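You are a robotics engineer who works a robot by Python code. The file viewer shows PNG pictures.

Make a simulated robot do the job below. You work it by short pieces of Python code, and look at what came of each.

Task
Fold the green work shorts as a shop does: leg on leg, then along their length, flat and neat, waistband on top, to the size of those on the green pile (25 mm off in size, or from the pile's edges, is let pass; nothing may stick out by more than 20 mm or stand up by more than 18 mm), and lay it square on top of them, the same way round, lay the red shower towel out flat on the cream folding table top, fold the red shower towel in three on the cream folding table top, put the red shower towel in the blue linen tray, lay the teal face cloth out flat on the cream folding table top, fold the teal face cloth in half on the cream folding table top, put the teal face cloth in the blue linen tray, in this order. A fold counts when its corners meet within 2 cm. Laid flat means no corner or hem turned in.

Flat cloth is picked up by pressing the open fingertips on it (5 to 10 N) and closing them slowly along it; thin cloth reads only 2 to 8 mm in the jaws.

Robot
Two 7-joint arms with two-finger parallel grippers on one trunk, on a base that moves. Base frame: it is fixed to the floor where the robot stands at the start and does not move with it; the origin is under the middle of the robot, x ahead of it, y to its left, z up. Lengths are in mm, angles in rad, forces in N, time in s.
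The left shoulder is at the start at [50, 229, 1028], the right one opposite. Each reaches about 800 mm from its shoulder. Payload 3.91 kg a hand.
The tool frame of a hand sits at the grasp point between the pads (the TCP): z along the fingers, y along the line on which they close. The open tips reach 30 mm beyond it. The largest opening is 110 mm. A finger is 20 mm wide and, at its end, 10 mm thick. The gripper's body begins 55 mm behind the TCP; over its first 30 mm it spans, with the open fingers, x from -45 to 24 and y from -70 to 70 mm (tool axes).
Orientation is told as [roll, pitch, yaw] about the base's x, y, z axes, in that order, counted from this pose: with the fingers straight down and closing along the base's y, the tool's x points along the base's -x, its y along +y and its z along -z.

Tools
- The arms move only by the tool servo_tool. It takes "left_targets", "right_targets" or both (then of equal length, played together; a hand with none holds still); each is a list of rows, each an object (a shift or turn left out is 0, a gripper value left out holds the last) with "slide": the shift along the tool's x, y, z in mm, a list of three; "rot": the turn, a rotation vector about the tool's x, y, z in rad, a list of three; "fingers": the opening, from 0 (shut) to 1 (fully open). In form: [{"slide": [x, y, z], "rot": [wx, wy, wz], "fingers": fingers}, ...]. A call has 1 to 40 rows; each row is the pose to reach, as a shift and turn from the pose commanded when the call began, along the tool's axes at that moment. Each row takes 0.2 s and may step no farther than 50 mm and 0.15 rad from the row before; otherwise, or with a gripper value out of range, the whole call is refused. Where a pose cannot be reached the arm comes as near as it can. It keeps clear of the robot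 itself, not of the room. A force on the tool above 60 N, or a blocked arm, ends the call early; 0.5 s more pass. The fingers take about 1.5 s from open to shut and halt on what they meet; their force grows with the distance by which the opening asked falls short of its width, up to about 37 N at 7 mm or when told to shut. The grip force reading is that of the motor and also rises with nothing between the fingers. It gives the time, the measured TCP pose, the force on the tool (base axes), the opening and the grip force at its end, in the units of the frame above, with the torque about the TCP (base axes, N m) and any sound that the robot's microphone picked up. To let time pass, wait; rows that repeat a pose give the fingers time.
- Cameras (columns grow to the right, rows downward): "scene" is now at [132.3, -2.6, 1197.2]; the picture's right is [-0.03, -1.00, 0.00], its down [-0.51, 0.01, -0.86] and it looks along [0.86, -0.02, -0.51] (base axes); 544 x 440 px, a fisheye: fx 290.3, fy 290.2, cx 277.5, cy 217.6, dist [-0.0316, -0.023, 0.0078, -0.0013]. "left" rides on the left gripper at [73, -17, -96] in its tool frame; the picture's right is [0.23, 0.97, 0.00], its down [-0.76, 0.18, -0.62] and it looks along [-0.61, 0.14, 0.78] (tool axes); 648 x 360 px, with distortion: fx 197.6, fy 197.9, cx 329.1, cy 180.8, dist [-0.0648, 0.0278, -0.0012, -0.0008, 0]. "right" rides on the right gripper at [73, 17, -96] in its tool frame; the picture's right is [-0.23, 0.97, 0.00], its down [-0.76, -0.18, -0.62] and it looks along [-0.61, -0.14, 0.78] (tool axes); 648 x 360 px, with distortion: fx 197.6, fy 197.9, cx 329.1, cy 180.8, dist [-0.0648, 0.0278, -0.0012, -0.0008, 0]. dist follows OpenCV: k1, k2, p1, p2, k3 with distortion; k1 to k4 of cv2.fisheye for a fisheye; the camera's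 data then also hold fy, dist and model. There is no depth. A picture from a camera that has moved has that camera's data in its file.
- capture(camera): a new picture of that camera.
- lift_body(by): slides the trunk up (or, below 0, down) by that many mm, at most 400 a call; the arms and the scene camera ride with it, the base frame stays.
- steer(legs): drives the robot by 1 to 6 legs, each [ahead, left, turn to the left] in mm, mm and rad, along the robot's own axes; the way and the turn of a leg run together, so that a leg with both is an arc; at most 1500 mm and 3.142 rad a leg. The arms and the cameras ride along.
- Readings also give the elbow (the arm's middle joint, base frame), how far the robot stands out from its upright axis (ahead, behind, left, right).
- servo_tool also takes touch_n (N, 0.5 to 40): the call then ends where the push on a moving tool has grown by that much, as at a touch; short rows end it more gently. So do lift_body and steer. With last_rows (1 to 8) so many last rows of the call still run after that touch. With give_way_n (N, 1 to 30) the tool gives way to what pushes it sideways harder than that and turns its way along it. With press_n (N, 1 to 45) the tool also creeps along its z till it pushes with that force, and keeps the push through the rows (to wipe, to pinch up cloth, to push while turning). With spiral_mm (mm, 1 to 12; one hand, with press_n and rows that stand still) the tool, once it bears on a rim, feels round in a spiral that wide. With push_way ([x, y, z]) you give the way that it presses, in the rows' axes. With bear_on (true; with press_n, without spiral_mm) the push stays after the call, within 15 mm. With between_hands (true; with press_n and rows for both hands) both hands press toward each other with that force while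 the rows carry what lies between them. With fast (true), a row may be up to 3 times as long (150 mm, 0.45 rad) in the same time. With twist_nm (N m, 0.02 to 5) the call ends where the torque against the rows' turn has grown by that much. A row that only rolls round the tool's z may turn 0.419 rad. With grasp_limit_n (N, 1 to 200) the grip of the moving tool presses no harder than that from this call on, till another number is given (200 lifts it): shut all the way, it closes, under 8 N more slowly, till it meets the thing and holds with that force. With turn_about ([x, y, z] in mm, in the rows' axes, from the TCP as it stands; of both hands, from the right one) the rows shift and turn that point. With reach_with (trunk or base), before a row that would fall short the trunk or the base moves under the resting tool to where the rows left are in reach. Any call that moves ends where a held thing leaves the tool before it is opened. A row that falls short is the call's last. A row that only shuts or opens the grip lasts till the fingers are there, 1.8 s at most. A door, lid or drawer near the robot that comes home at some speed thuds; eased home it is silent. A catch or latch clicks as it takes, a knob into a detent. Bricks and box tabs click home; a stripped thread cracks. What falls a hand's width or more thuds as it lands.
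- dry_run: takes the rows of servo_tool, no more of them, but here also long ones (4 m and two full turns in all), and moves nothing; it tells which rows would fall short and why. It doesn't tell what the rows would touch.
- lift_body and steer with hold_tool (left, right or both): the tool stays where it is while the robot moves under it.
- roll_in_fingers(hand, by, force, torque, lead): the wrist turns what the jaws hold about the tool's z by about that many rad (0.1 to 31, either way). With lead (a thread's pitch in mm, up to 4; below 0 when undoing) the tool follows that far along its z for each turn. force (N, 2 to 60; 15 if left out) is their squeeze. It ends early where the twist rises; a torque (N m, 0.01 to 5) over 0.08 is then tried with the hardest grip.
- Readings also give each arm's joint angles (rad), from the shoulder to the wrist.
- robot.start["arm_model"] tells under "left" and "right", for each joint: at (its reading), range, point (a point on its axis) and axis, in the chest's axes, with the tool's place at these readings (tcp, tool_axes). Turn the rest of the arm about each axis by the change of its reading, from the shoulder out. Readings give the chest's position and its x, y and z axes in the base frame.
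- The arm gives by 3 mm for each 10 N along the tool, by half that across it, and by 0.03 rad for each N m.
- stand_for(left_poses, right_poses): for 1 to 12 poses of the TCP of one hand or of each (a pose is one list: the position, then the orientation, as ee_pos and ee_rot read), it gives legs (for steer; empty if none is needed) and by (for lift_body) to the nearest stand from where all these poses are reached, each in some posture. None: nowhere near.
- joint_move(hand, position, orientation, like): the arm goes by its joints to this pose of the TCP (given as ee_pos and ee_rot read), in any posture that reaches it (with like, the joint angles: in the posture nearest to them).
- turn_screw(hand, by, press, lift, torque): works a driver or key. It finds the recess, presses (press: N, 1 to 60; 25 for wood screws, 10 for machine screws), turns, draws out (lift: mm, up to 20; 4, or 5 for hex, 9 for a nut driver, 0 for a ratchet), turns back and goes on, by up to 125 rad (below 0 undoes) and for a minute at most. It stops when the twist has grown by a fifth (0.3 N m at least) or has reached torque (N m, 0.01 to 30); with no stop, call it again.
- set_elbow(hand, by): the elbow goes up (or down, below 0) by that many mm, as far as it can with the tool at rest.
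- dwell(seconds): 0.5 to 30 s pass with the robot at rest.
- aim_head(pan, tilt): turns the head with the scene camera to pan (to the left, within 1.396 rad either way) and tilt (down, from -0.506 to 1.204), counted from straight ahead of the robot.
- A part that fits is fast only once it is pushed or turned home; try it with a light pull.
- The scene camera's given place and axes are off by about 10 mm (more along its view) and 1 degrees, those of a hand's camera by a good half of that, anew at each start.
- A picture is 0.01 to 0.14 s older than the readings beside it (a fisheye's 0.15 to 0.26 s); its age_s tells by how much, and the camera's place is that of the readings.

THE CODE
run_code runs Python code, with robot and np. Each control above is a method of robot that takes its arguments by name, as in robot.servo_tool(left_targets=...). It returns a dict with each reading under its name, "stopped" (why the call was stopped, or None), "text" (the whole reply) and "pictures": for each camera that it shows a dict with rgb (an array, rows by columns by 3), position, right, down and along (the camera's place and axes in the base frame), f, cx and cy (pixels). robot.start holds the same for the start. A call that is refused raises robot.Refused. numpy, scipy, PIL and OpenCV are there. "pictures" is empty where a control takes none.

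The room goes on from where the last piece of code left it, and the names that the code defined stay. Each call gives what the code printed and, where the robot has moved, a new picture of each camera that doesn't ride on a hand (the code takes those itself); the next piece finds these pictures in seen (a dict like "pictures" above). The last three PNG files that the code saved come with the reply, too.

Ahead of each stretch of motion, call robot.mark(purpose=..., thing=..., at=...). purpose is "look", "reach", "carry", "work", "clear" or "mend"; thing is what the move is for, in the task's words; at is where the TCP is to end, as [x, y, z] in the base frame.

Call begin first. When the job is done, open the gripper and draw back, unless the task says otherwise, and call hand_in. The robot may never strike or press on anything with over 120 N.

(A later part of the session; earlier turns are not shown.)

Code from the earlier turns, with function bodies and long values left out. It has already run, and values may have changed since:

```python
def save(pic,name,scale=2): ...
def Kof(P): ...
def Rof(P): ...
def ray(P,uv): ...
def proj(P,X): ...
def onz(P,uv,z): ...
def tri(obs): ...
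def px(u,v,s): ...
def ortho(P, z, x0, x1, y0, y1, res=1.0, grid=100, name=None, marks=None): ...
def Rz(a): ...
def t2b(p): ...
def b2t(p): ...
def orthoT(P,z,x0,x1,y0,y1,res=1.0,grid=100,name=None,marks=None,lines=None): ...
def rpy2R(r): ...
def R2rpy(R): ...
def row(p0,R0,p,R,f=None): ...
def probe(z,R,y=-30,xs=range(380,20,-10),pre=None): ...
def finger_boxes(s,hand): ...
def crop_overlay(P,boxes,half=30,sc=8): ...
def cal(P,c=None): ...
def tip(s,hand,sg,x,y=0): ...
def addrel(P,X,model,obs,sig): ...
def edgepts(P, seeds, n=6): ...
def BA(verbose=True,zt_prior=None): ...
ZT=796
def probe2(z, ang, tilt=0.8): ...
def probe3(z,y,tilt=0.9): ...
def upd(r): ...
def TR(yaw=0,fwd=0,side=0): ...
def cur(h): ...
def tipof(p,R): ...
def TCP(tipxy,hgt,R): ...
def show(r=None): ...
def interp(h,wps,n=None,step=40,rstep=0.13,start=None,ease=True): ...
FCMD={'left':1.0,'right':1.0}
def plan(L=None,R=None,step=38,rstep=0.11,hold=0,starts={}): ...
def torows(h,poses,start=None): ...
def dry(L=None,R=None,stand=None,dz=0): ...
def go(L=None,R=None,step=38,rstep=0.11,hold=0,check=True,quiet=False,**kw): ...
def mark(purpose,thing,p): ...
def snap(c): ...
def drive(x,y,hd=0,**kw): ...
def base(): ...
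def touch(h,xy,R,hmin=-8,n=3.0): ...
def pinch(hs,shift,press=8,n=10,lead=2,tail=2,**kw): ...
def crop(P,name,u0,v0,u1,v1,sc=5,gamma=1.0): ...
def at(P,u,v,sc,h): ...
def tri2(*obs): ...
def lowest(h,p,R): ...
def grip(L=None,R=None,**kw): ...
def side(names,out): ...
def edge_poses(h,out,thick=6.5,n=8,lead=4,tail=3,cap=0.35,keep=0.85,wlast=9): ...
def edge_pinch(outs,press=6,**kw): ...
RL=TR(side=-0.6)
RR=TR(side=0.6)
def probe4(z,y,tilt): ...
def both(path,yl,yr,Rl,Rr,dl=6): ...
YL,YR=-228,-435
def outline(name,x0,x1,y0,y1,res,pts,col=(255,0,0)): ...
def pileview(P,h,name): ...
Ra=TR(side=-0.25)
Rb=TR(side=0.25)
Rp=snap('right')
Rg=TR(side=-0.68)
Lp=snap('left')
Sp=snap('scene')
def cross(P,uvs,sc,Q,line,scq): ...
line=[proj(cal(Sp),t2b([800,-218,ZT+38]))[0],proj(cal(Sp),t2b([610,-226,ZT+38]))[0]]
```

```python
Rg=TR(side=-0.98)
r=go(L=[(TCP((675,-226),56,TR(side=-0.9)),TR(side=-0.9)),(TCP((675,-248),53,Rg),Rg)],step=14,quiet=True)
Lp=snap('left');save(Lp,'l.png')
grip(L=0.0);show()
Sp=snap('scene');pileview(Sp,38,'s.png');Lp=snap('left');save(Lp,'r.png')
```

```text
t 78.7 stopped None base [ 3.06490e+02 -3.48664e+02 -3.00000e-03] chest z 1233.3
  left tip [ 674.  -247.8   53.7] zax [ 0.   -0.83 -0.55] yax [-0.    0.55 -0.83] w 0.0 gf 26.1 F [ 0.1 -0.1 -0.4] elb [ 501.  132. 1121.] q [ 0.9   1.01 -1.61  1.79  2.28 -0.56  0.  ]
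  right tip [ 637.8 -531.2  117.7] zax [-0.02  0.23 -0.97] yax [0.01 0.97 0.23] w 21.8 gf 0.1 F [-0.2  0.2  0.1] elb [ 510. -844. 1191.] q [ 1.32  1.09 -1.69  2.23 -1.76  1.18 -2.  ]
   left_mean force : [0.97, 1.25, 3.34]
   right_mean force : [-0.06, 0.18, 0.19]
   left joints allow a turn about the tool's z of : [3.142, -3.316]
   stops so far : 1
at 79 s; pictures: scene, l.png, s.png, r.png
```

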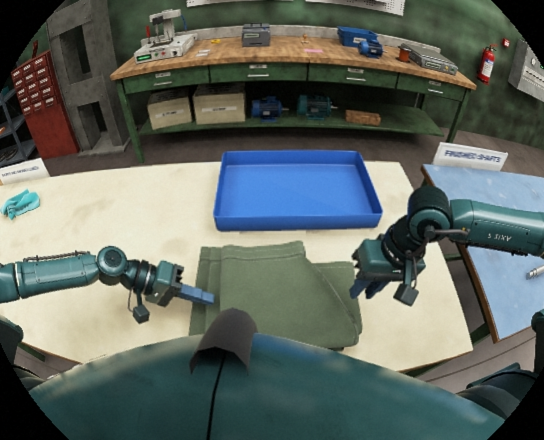

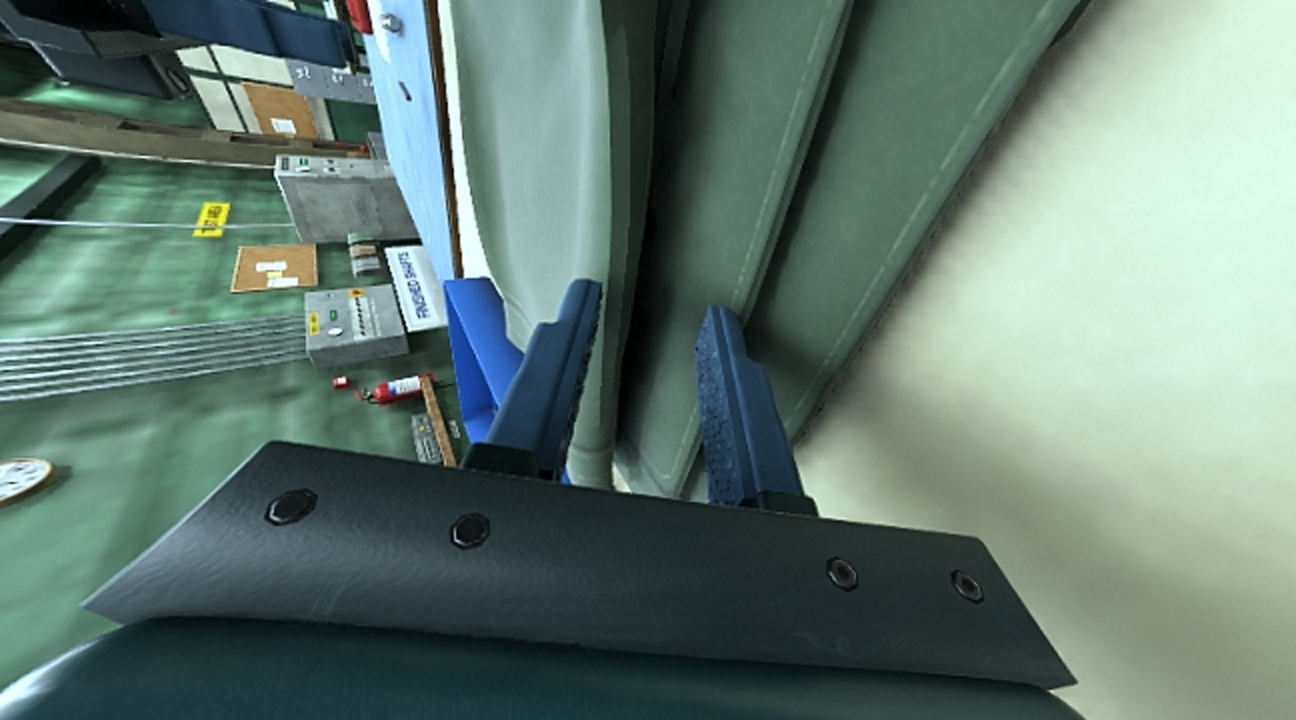

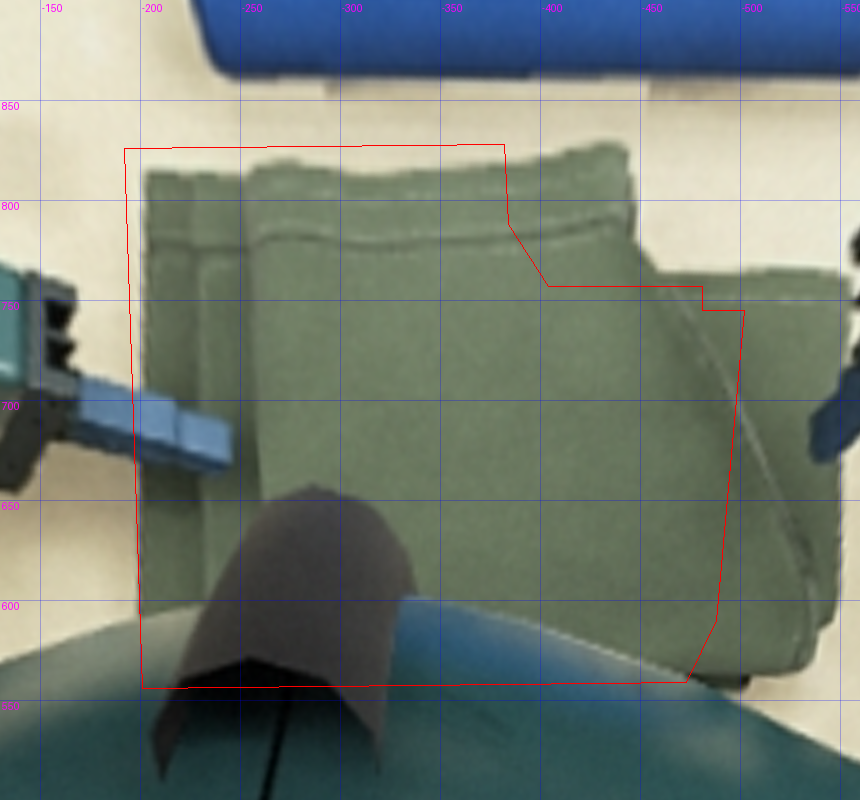

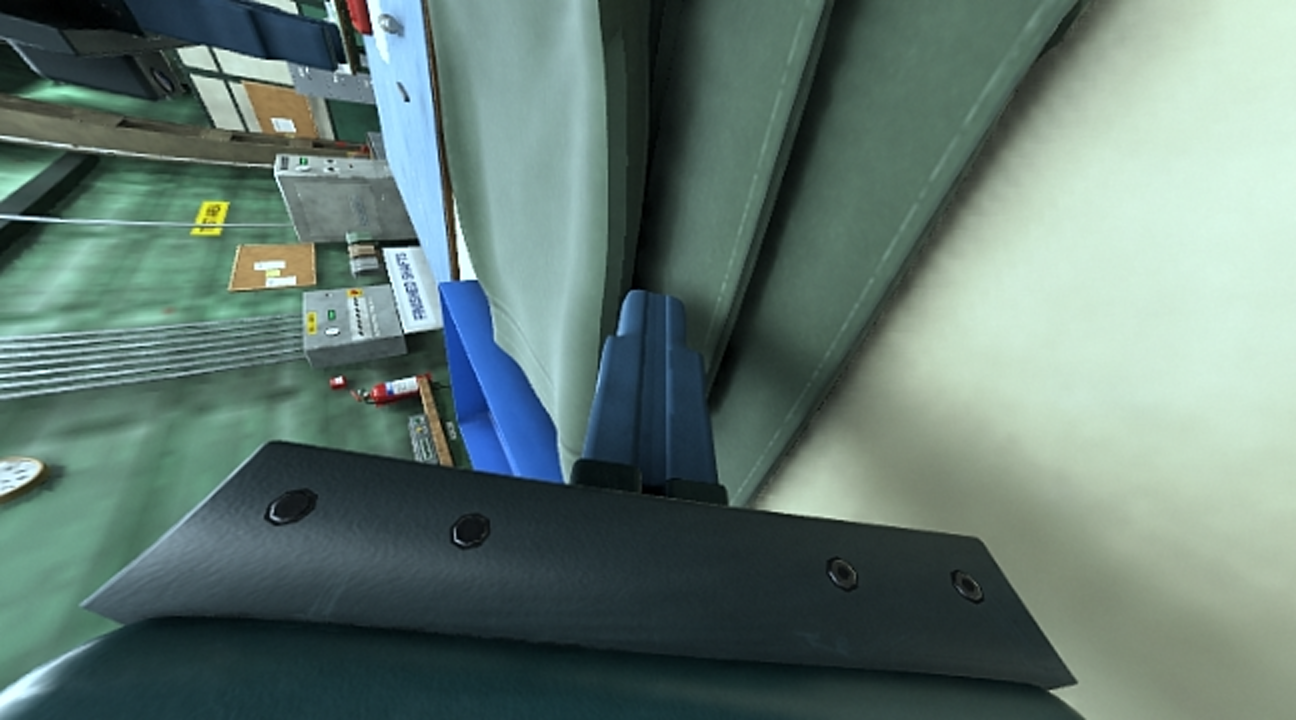

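```python
Rp_=TR(side=-0.6)
mark('mend','green pile',TCP((678,-213),36,Rp_))
r=go(L=[(TCP((678,-246),44,Rp_),Rp_)],step=10,quiet=True)
r=touch('left',(678,-246),Rp_,hmin=22,n=2.5)
def press_slide(h,shift,press,n=6,lead=3,**kw):
    p,R=cur(h);ps=[(p,R,None)]*lead+[(p+np.array(shift)*(i/n),R,None) for i in range(1,n+1)];ps+=[ps[-1]]
    r=upd(robot.servo_tool(**{h+'_targets':torows(h,ps)},press_n=press,push_way=[float(v) for v in R.T@[0,0,-1.]],**kw));show();return r
r=press_slide('left',(0,18,0),7,n=5)
Sp=snap('scene');pileview(Sp,20,'s.png');Lp=snap('left');save(Lp,'l.png')
```

```text
t 81.0 stopped stopped in row 2 (left hand): the force on the tool changed by as much as was asked; the commanded pose now lies on the row's line, as far along as the tool got base [ 3.06320e+02 -3.48519e+02 -3.00000e-03] chest z 1233.4
  left tip [ 678.5 -245.7   44.1] zax [ 0.   -0.57 -0.82] yax [ 0.01  0.82 -0.57] w 0.0 gf 25.9 F [0.3 0.9 1.3] elb [ 564.  107. 1181.] q [ 1.36  0.88 -2.05  1.92  1.64 -0.51  0.84]
  right tip [ 637.5 -531.1  117.5] zax [-0.02  0.23 -0.97] yax [0.01 0.97 0.23] w 21.8 gf 0.1 F [-0.3  0.2  0.1] elb [ 510. -844. 1191.] q [ 1.32  1.09 -1.69  2.22 -1.76  1.18 -2.  ]
   left joints allow a turn about the tool's z of : [3.84, -2.618]
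   stops so far : 1
   stopped in row 2 (left hand) : the force on the tool changed by as much as was asked; the commanded pose now lies on the row's line, as far along as the tool got
t 83.2 stopped None base [ 3.06543e+02 -3.48534e+02 -3.00000e-03] chest z 1233.4
  left tip [ 678.  -227.9   35.6] zax [ 0.   -0.57 -0.82] yax [ 0.    0.82 -0.57] w 0.0 gf 26.3 F [ 0.5  0.5 -0.7] elb [ 553.  116. 1178.] q [ 1.34  0.92 -2.04  1.9   1.69 -0.52  0.74]
  right tip [ 637.7 -531.   117.6] zax [-0.02  0.23 -0.97] yax [0.01 0.97 0.23] w 21.8 gf 0.1 F [-0.3 -0.   0. ] elb [ 510. -844. 1191.] q [ 1.32  1.09 -1.69  2.22 -1.76  1.18 -2.  ]
   left joints allow a turn about the tool's z of : [3.665, -2.618]
   stops so far : 1
at 83 s; pictures: scene, s.png, l.png
```

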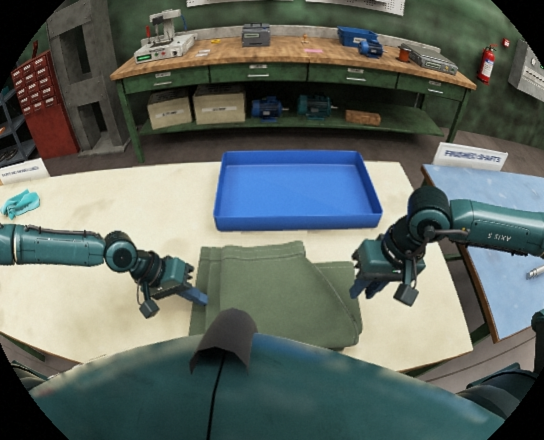

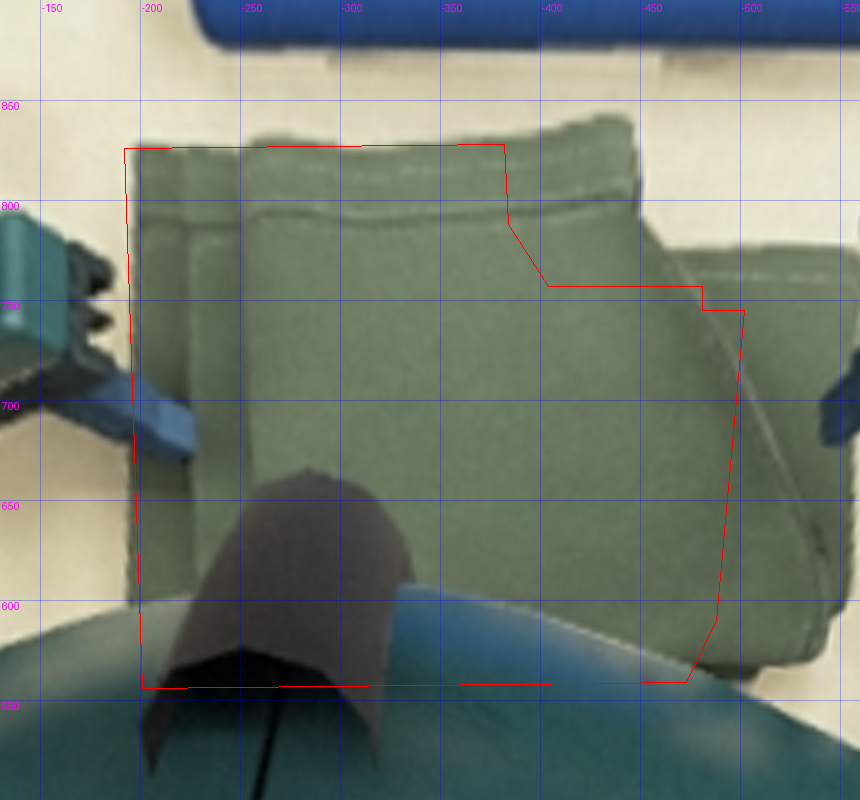

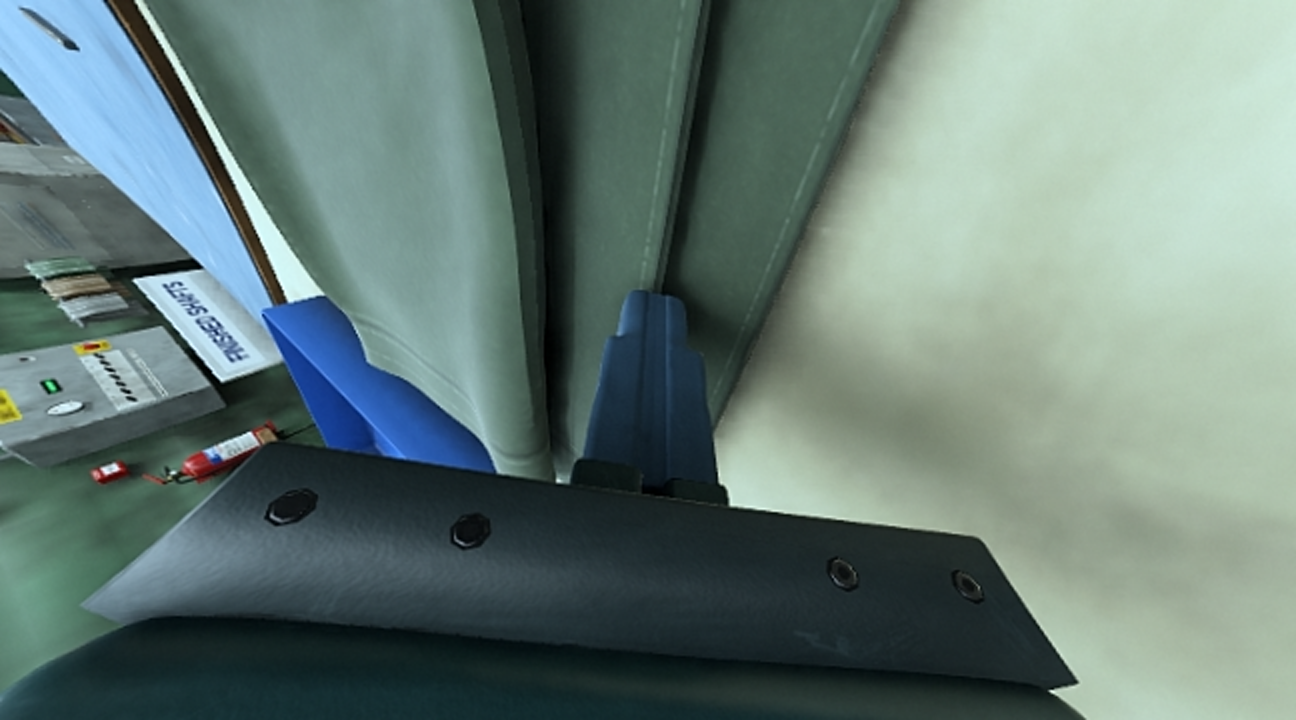

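```python
def tline(P,pts): return [proj(cal(P),t2b([x,y,ZT+h]))[0] for x,y,h in pts]
line=tline(Sp,[(800,-250,20),(660,-254,20)])
print('my edge',cross(Lp,[(473,5),(500,100),(513,200),(520,300),(522,400),(520,5),(535,100),(545,200),(547,300),(549,400)],2,Sp,line,1))
line=tline(Sp,[(800,-223,20),(620,-227,20)])
print('top pair edge',cross(Lp,[(702,5),(672,150),(655,285),(712,5),(683,150),(665,285)],2,Sp,line,1))
line=tline(Sp,[(800,-197,20),(620,-194,20)])
print('low pair edge',cross(Lp,[(895,5),(815,200),(745,370)],2,Sp,line,1))
Rp=snap('right');save(Rp,'r.png')
```

```text
my edge [[ 607. -265.   73.]
 [ 623. -264.   68.]
 [ 646. -263.   65.]
 [ 678. -261.   63.]
 [ 724. -260.   63.]
 [ 604. -263.   62.]
 [ 622. -262.   58.]
 [ 647. -261.   55.]
 [ 681. -259.   53.]
 [ 731. -258.   50.]]
top pair edge [[ 596. -232.   39.]
 [ 625. -231.   39.]
 [ 666. -229.   35.]
 [ 595. -231.   36.]
 [ 625. -231.   35.]
 [ 667. -228.   30.]]
low pair edge [[ 588. -196.   27.]
 [ 627. -195.   23.]
 [ 691. -194.   16.]]
at 83 s; pictures: r.png
```

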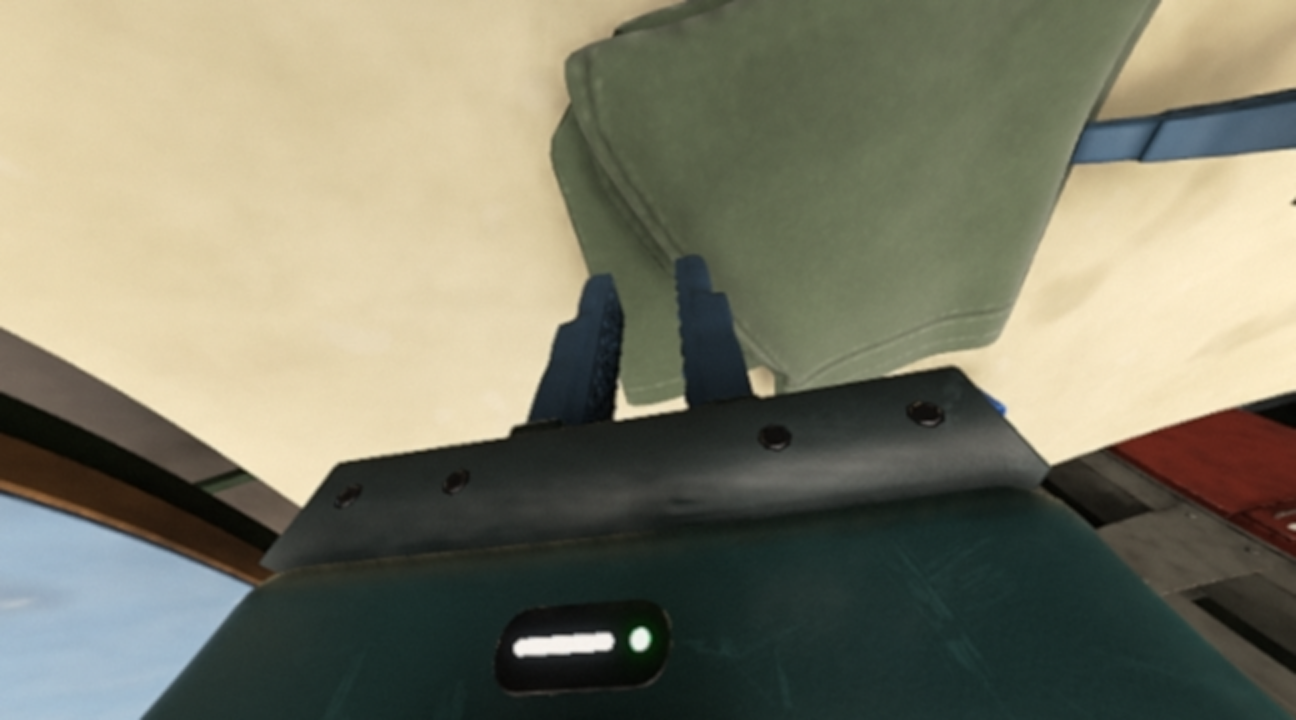

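```python
Rg=TR(side=-0.7)
mark('mend','green work shorts',TCP((675,-274),58,Rg))
r=go(L=[(TCP((678,-226),58,Rp_),Rp_,0.0),(TCP((676,-238),78,Rg),Rg,0.28),(TCP((675,-256),72,Rg),Rg,0.28),(TCP((675,-274),59,Rg),Rg,0.28)],step=10,hold=1)
Lp=snap('left');save(Lp,'l.png');Sp=snap('scene');pileview(Sp,20,'s.png')
```

```text
t 85.7 stopped None base [ 3.06543e+02 -3.48534e+02 -3.00000e-03] chest z 1233.0
  left tip [ 674.8 -274.4   59.2] zax [-0.   -0.64 -0.77] yax [ 0.    0.77 -0.64] w 31.0 gf 0.2 F [ 0.   0.4 -0.2] elb [ 567.  103. 1176.] q [ 1.34  0.86 -2.01  1.93  1.71 -0.46  0.8 ]
  right tip [ 637.7 -531.   117.5] zax [-0.02  0.23 -0.97] yax [0.01 0.97 0.23] w 21.8 gf 0.1 F [-0.3 -0.  -0.1] elb [ 510. -844. 1191.] q [ 1.32  1.09 -1.69  2.23 -1.76  1.18 -2.  ]
   left joints allow a turn about the tool's z of : [3.84, -2.967]
   stops so far : 1
at 86 s; pictures: scene, l.png, s.png
```

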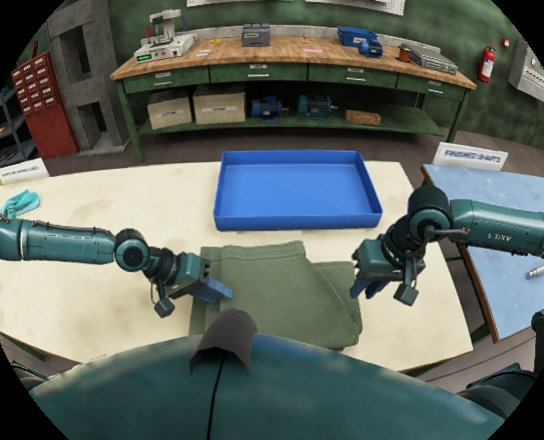

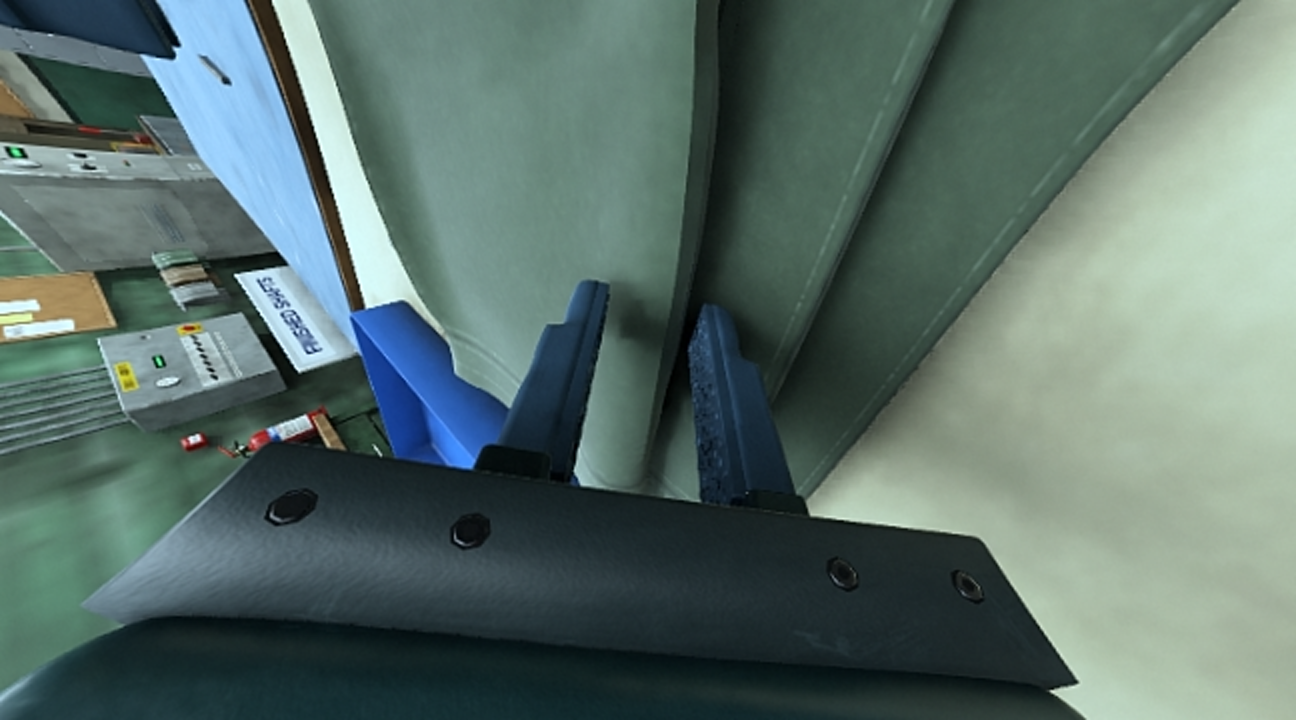

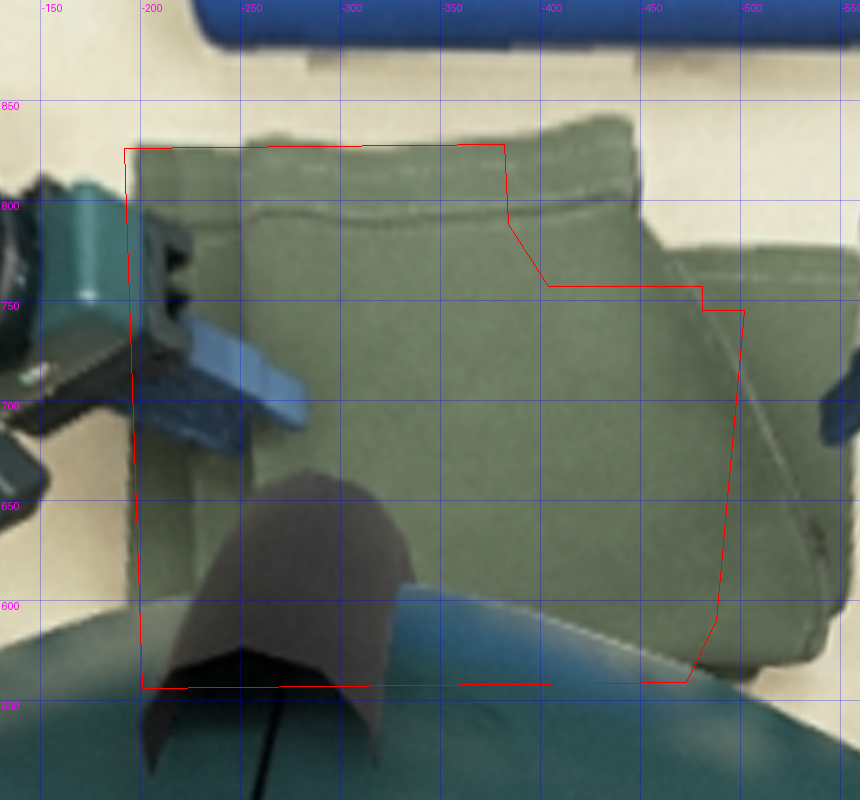

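```python
def rows_tip(h,seq):
    "seq of (x,y,hgt,R,f) rows, played as they are"
    ps=[(TCP((x,y),z,R),R,f) for x,y,z,R,f in seq]
    if seq[-1][4] is not None: FCMD[h]=seq[-1][4]
    return torows(h,ps)
r=upd(robot.servo_tool(left_targets=rows_tip('left',[(675,-279,58.5,Rg,None),(675,-284,58.5,Rg,0.28),(675,-284,56.5,Rg,0.22),(675,-284,54.5,Rg,0.16),(675,-284,52.5,Rg,0.1),(675,-283,51,Rg,0.0),(675,-283,51,Rg,0.0),(675,-283,51,Rg,0.0)])));show()
Lp=snap('left');save(Lp,'l.png');Sp=snap('scene');pileview(Sp,20,'s.png')
```

```text
t 87.6 stopped None base [ 3.06451e+02 -3.48572e+02 -3.00000e-03] chest z 1233.0
  left tip [ 675.7 -282.6   51.3] zax [ 0.   -0.64 -0.76] yax [ 0.    0.76 -0.64] w 3.4 gf 37.3 F [ 0.2 -0.4  0.3] elb [ 573.   95. 1170.] q [ 1.32  0.83 -2.01  1.91  1.68 -0.44  0.83]
  right tip [ 637.6 -531.2  117.4] zax [-0.02  0.23 -0.97] yax [0.01 0.97 0.23] w 21.8 gf 0.1 F [-0.4  0.  -0.1] elb [ 510. -844. 1191.] q [ 1.32  1.09 -1.69  2.23 -1.76  1.18 -2.  ]
   left_mean force : [0.24, -0.13, 0.53]
   right_mean force : [-0.28, 0.09, -0.02]
   left joints allow a turn about the tool's z of : [3.84, -2.967]
   stops so far : 1
at 88 s; pictures: scene, l.png, s.png
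```

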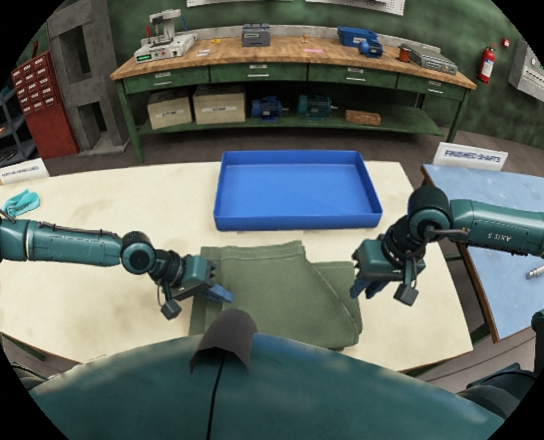

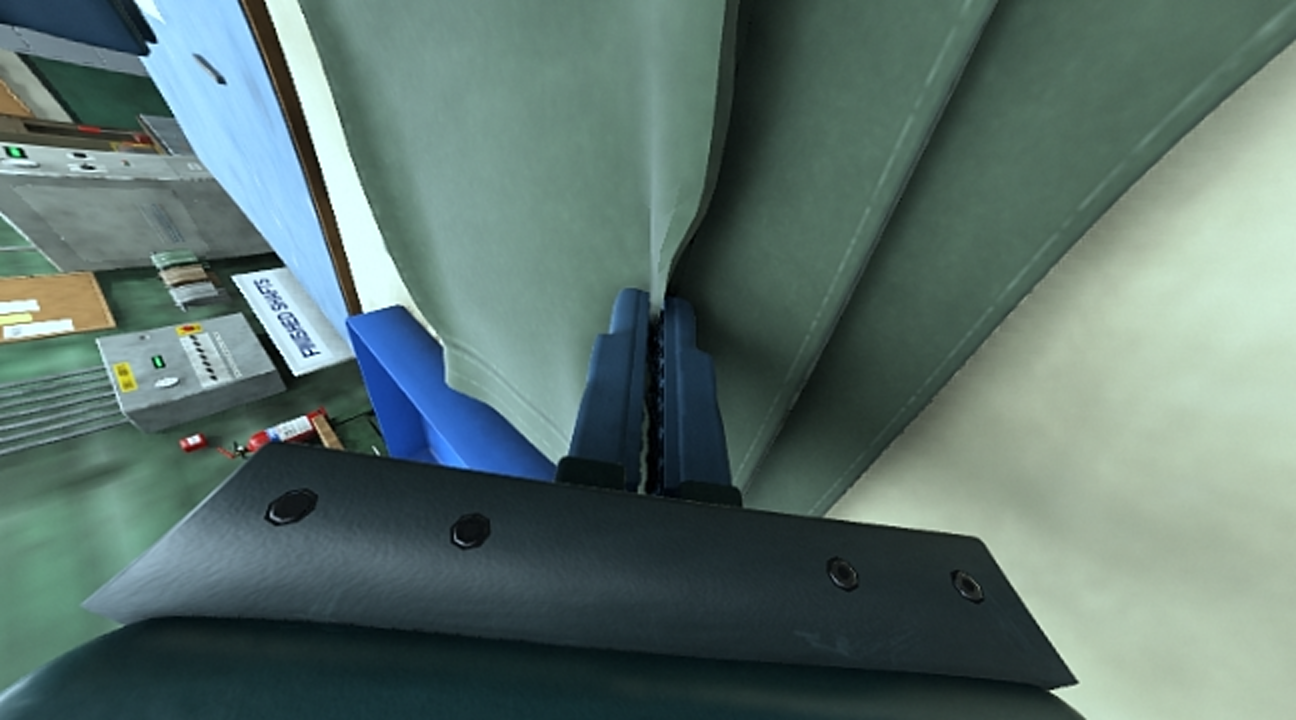

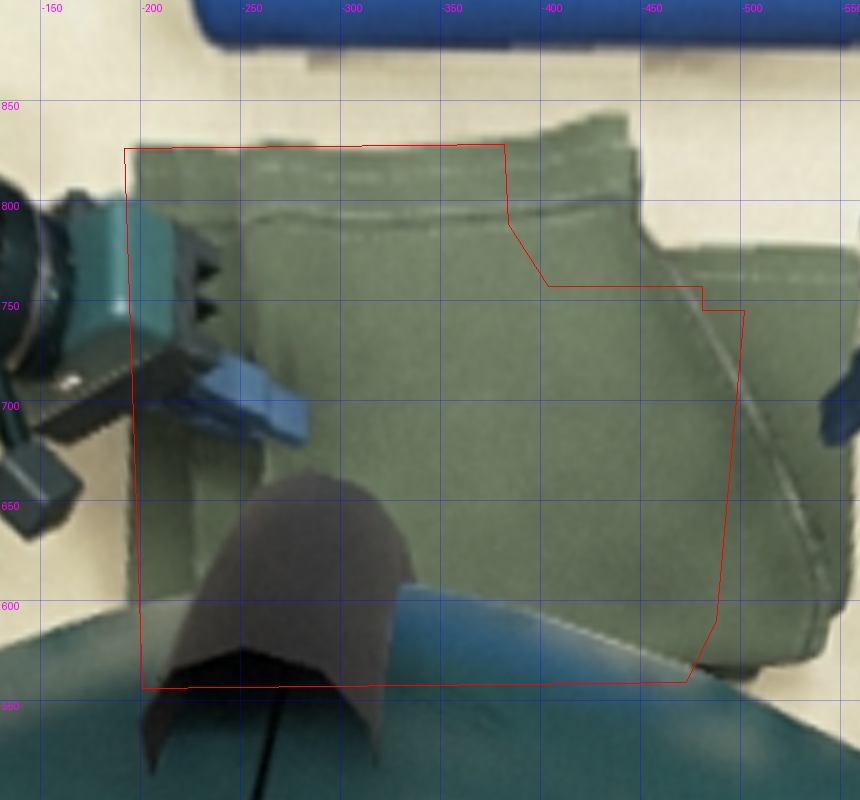

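```python
Rg2=TR(side=-0.9)
mark('mend','green work shorts',TCP((677,-255),53,Rg2))
r=go(L=[(TCP((677,-255),53,Rg2),Rg2)],step=6)
Lp=snap('left');save(Lp,'l.png');Sp=snap('scene');pileview(Sp,25,'s.png');Rp=snap('right');save(Rp,'r.png')
```

```text
t 89.3 stopped None base [ 3.06528e+02 -3.48757e+02 -3.00000e-03] chest z 1233.0
  left tip [ 676.4 -255.4   52.9] zax [-0.   -0.78 -0.62] yax [-0.    0.62 -0.78] w 3.4 gf 36.6 F [-0.2 -1.8 -0.4] elb [ 520.  126. 1134.] q [ 1.03  0.98 -1.73  1.82  2.14 -0.52  0.19]
  right tip [ 637.7 -531.2  117.4] zax [-0.02  0.23 -0.97] yax [0.01 0.97 0.23] w 21.8 gf 0.0 F [-0.3 -0.   0.1] elb [ 510. -844. 1191.] q [ 1.32  1.09 -1.69  2.23 -1.76  1.18 -2.  ]
   left joints allow a turn about the tool's z of : [3.316, -3.316]
   stops so far : 1
at 89 s; pictures: scene, l.png, s.png, r.png
```

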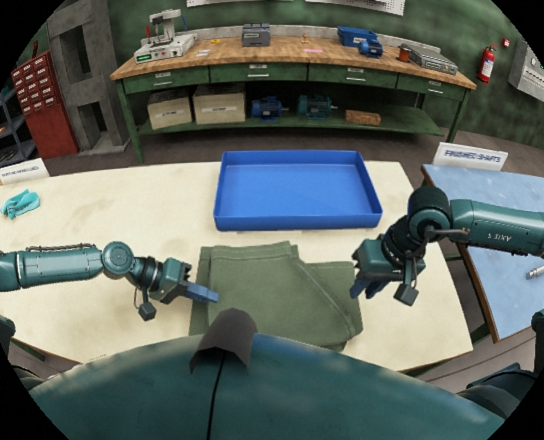

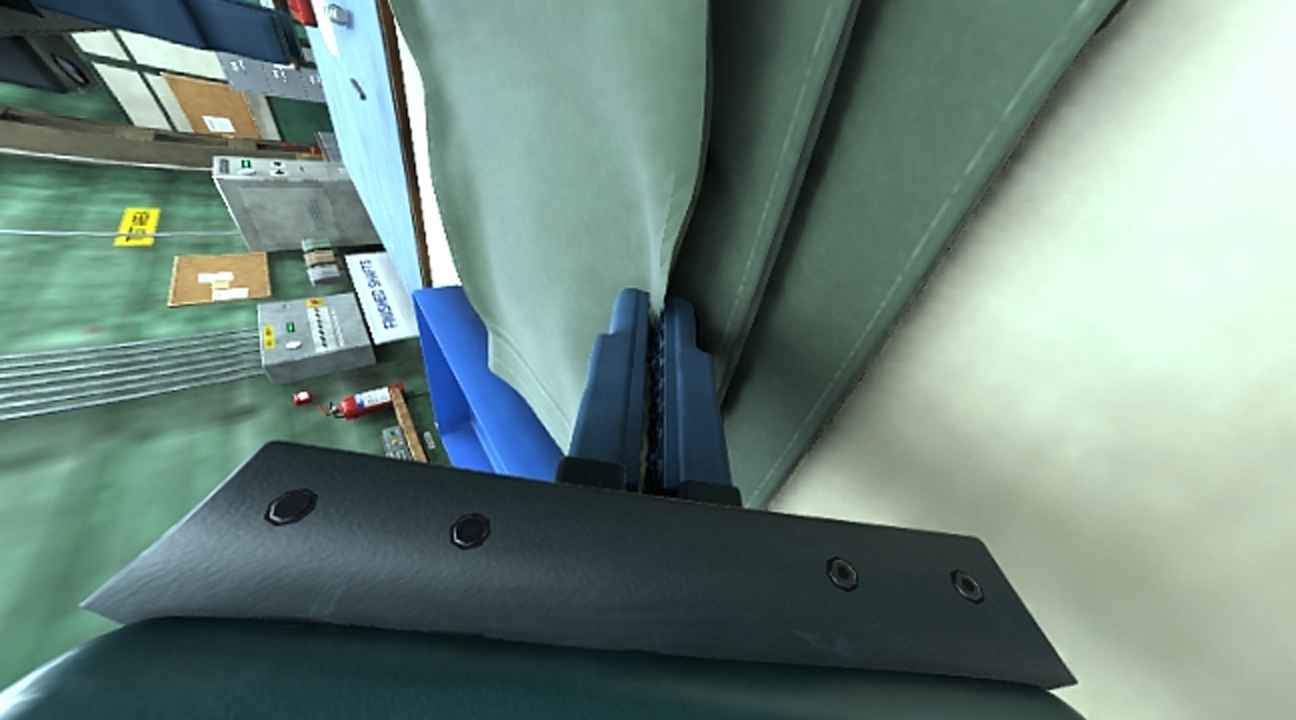

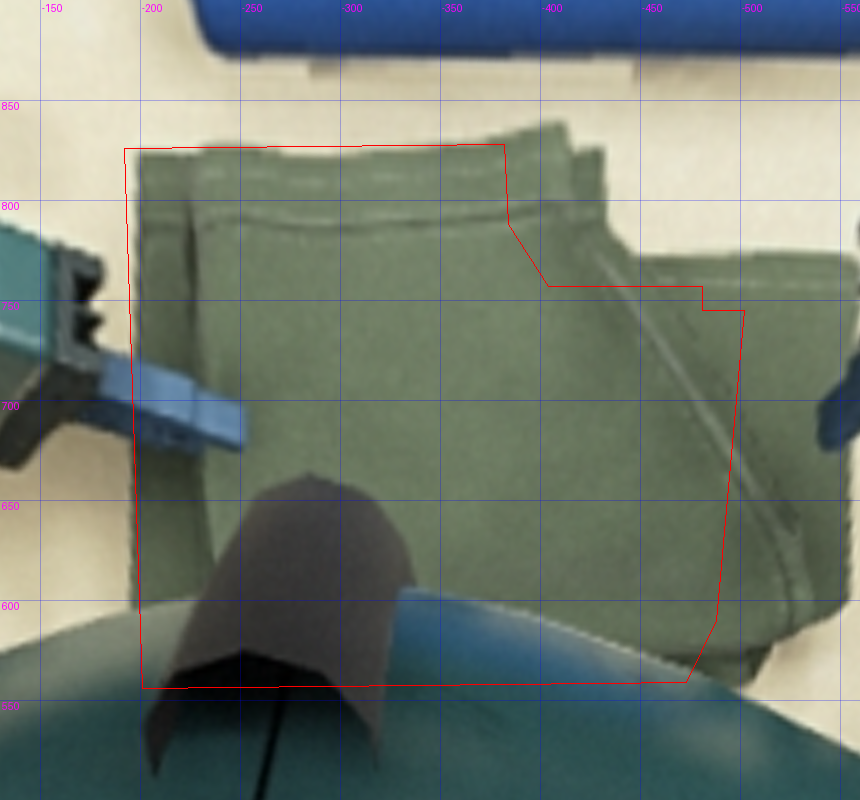

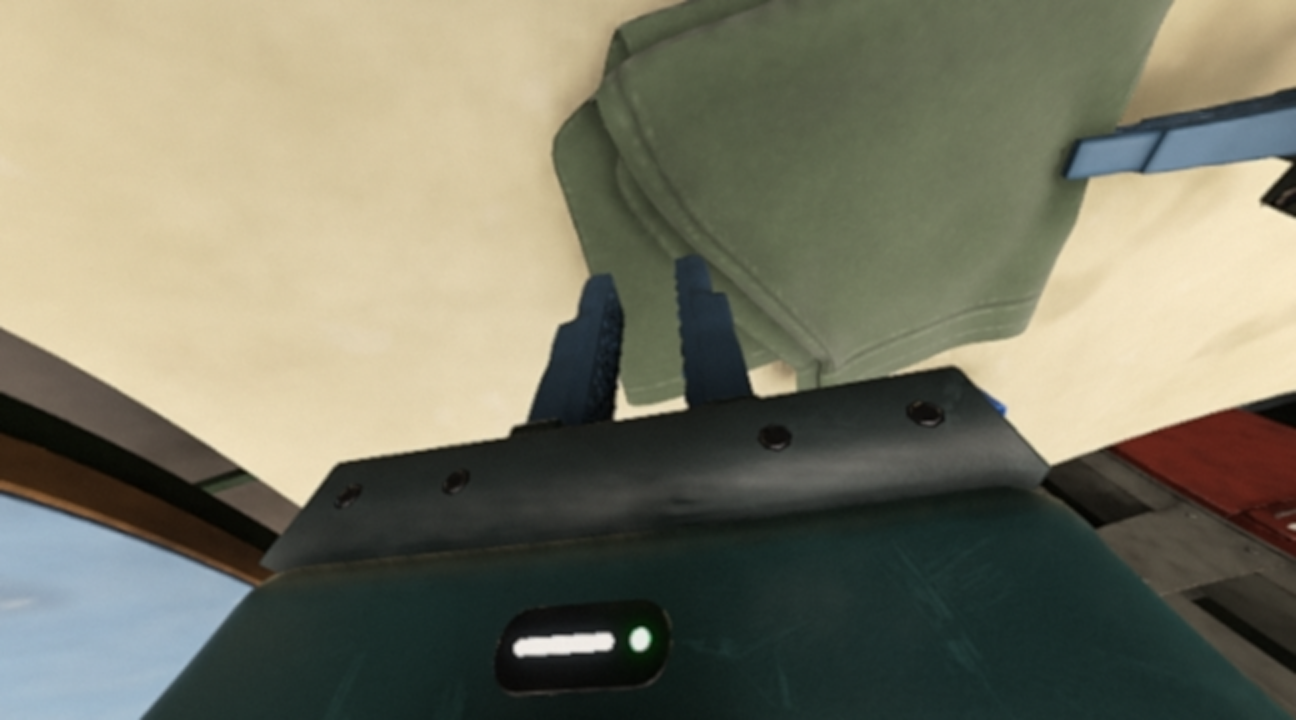

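```python
Ry=TR(yaw=-np.pi/2)
mark('mend','green work shorts',TCP((672,-308),75,Ry))
r=upd(robot.servo_tool(left_targets=rows_tip('left',[(677,-255,56,Rg2,0.08),(677,-254,59,Rg2,0.15),(677,-254,59,Rg2,0.15)])))
Rm1=TR(yaw=-0.5,side=-0.55)
r=go(L=[(TCP((677,-228),76,Rg2),Rg2,0.15),(TCP((675,-240),110,Rm1),Rm1,0.5),(TCP((672,-308),82,Ry),Ry,0.9)],step=25,rstep=0.125)
Lp=snap('left');save(Lp,'l.png');Sp=snap('scene');pileview(Sp,30,'s.png');Rp=snap('right');save(Rp,'r.png')
```

```text
t 93.9 stopped None base [ 3.06558e+02 -3.48310e+02 -3.00000e-03] chest z 1232.4
  left tip [ 672.2 -307.3   81.5] zax [-0.  0. -1.] yax [ 1. -0. -0.] w 98.9 gf 0.0 F [-0.   0.3 -0.2] elb [ 656.  -32. 1216.] q [ 1.54  0.35 -1.99  1.88  1.41 -1.18  0.01]
  right tip [ 637.7 -531.   117.5] zax [-0.02  0.23 -0.97] yax [0.01 0.97 0.23] w 21.8 gf 0.1 F [-0.1 -0.   0.1] elb [ 510. -844. 1191.] q [ 1.32  1.09 -1.69  2.23 -1.76  1.18 -2.  ]
   left joints allow a turn about the tool's z of : [2.967, -3.316]
   stops so far : 1
at 94 s; pictures: scene, l.png, s.png, r.png
```

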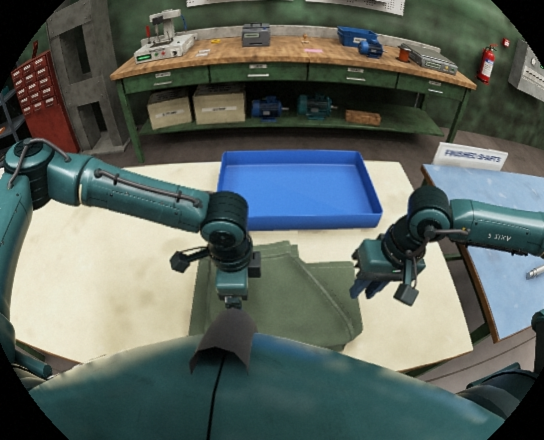

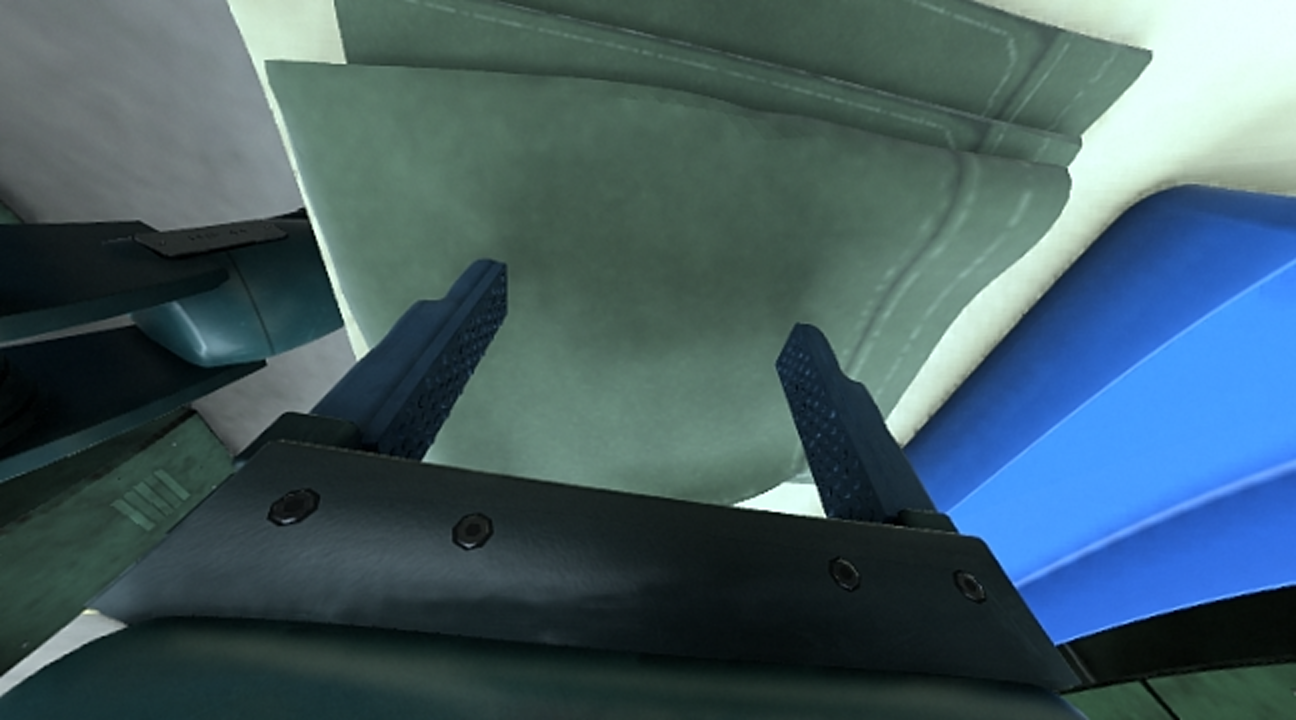

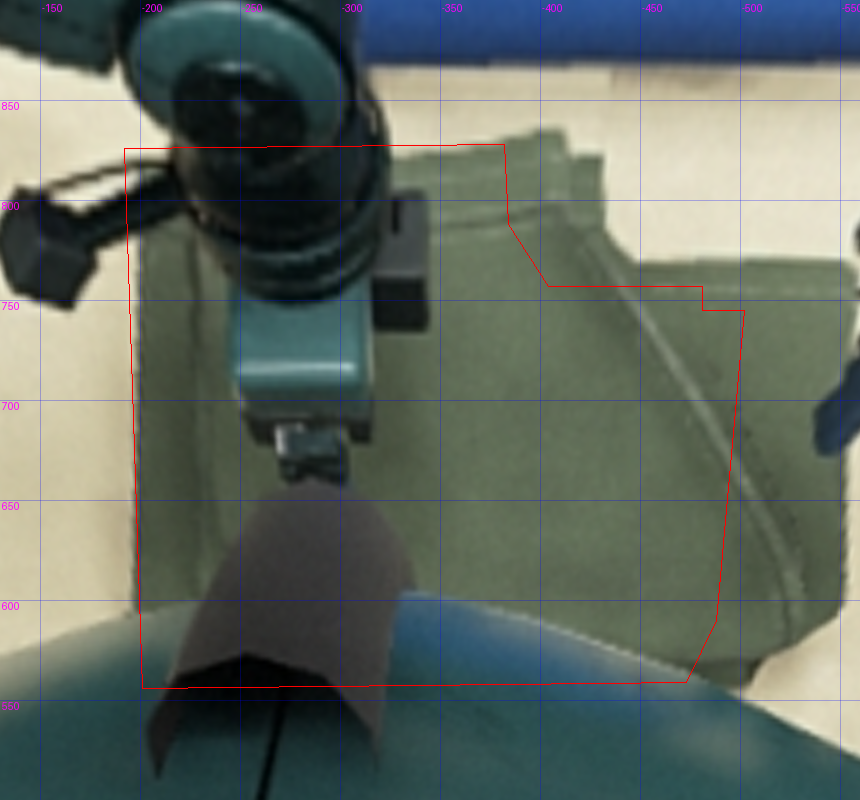

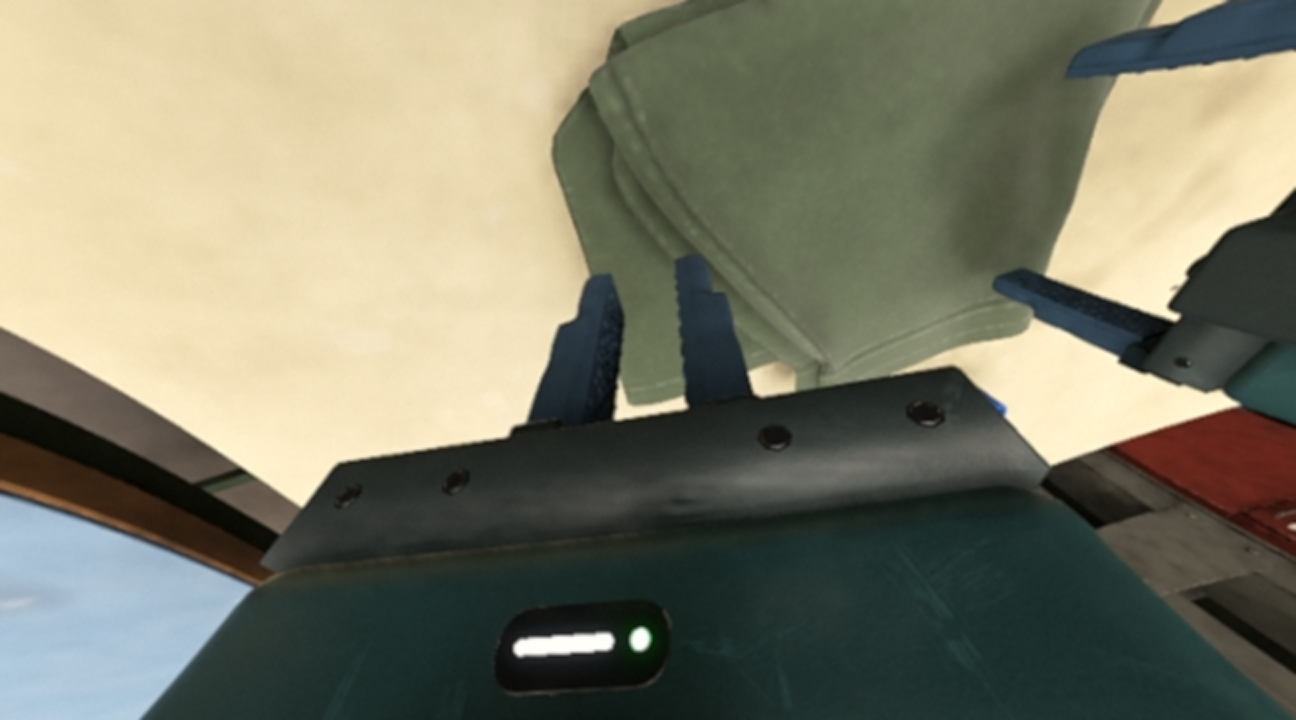

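```python
print('near-left corner',at(Lp,266,61,2,60),at(Lp,266,61,2,72),'pile edge',at(Lp,343,62,2,35))
R6=Rp
mark('mend','green work shorts',TCP((672,-290),48,Ry))
r=go(L=[(TCP((672,-310),60,Ry),Ry)],step=14,quiet=True)
r=press_slide('left',(0,10,0),12,n=3,lead=6)
Lp=snap('left');save(Lp,'l.png');Sp=snap('scene');pileview(Sp,30,'s.png');Rp=snap('right');save(Rp,'r.png')
```

```text
near-left corner [ 551.9 -261.4] [ 561.3 -259.1] pile edge [ 556.7 -260.2]
t 97.2 stopped None base [ 3.05907e+02 -3.49343e+02 -3.00000e-03] chest z 1232.7
  left tip [ 672.4 -305.4   47.3] zax [ 0.   -0.01 -1.  ] yax [1.   0.01 0.  ] w 99.0 gf 0.0 F [ 0.6 -6.3 12.8] elb [ 653.  -31. 1194.] q [ 1.47  0.35 -2.02  1.84  1.32 -1.12  0.01]
  right tip [ 637.3 -531.8  117.7] zax [-0.02  0.23 -0.97] yax [0.01 0.97 0.23] w 21.8 gf 0.0 F [-0.1 -0.1  0.1] elb [ 510. -844. 1191.] q [ 1.32  1.09 -1.69  2.23 -1.76  1.18 -2.  ]
   left joints allow a turn about the tool's z of : [2.967, -3.142]
   stops so far : 1
at 97 s; pictures: scene, l.png, s.png, r.png
```

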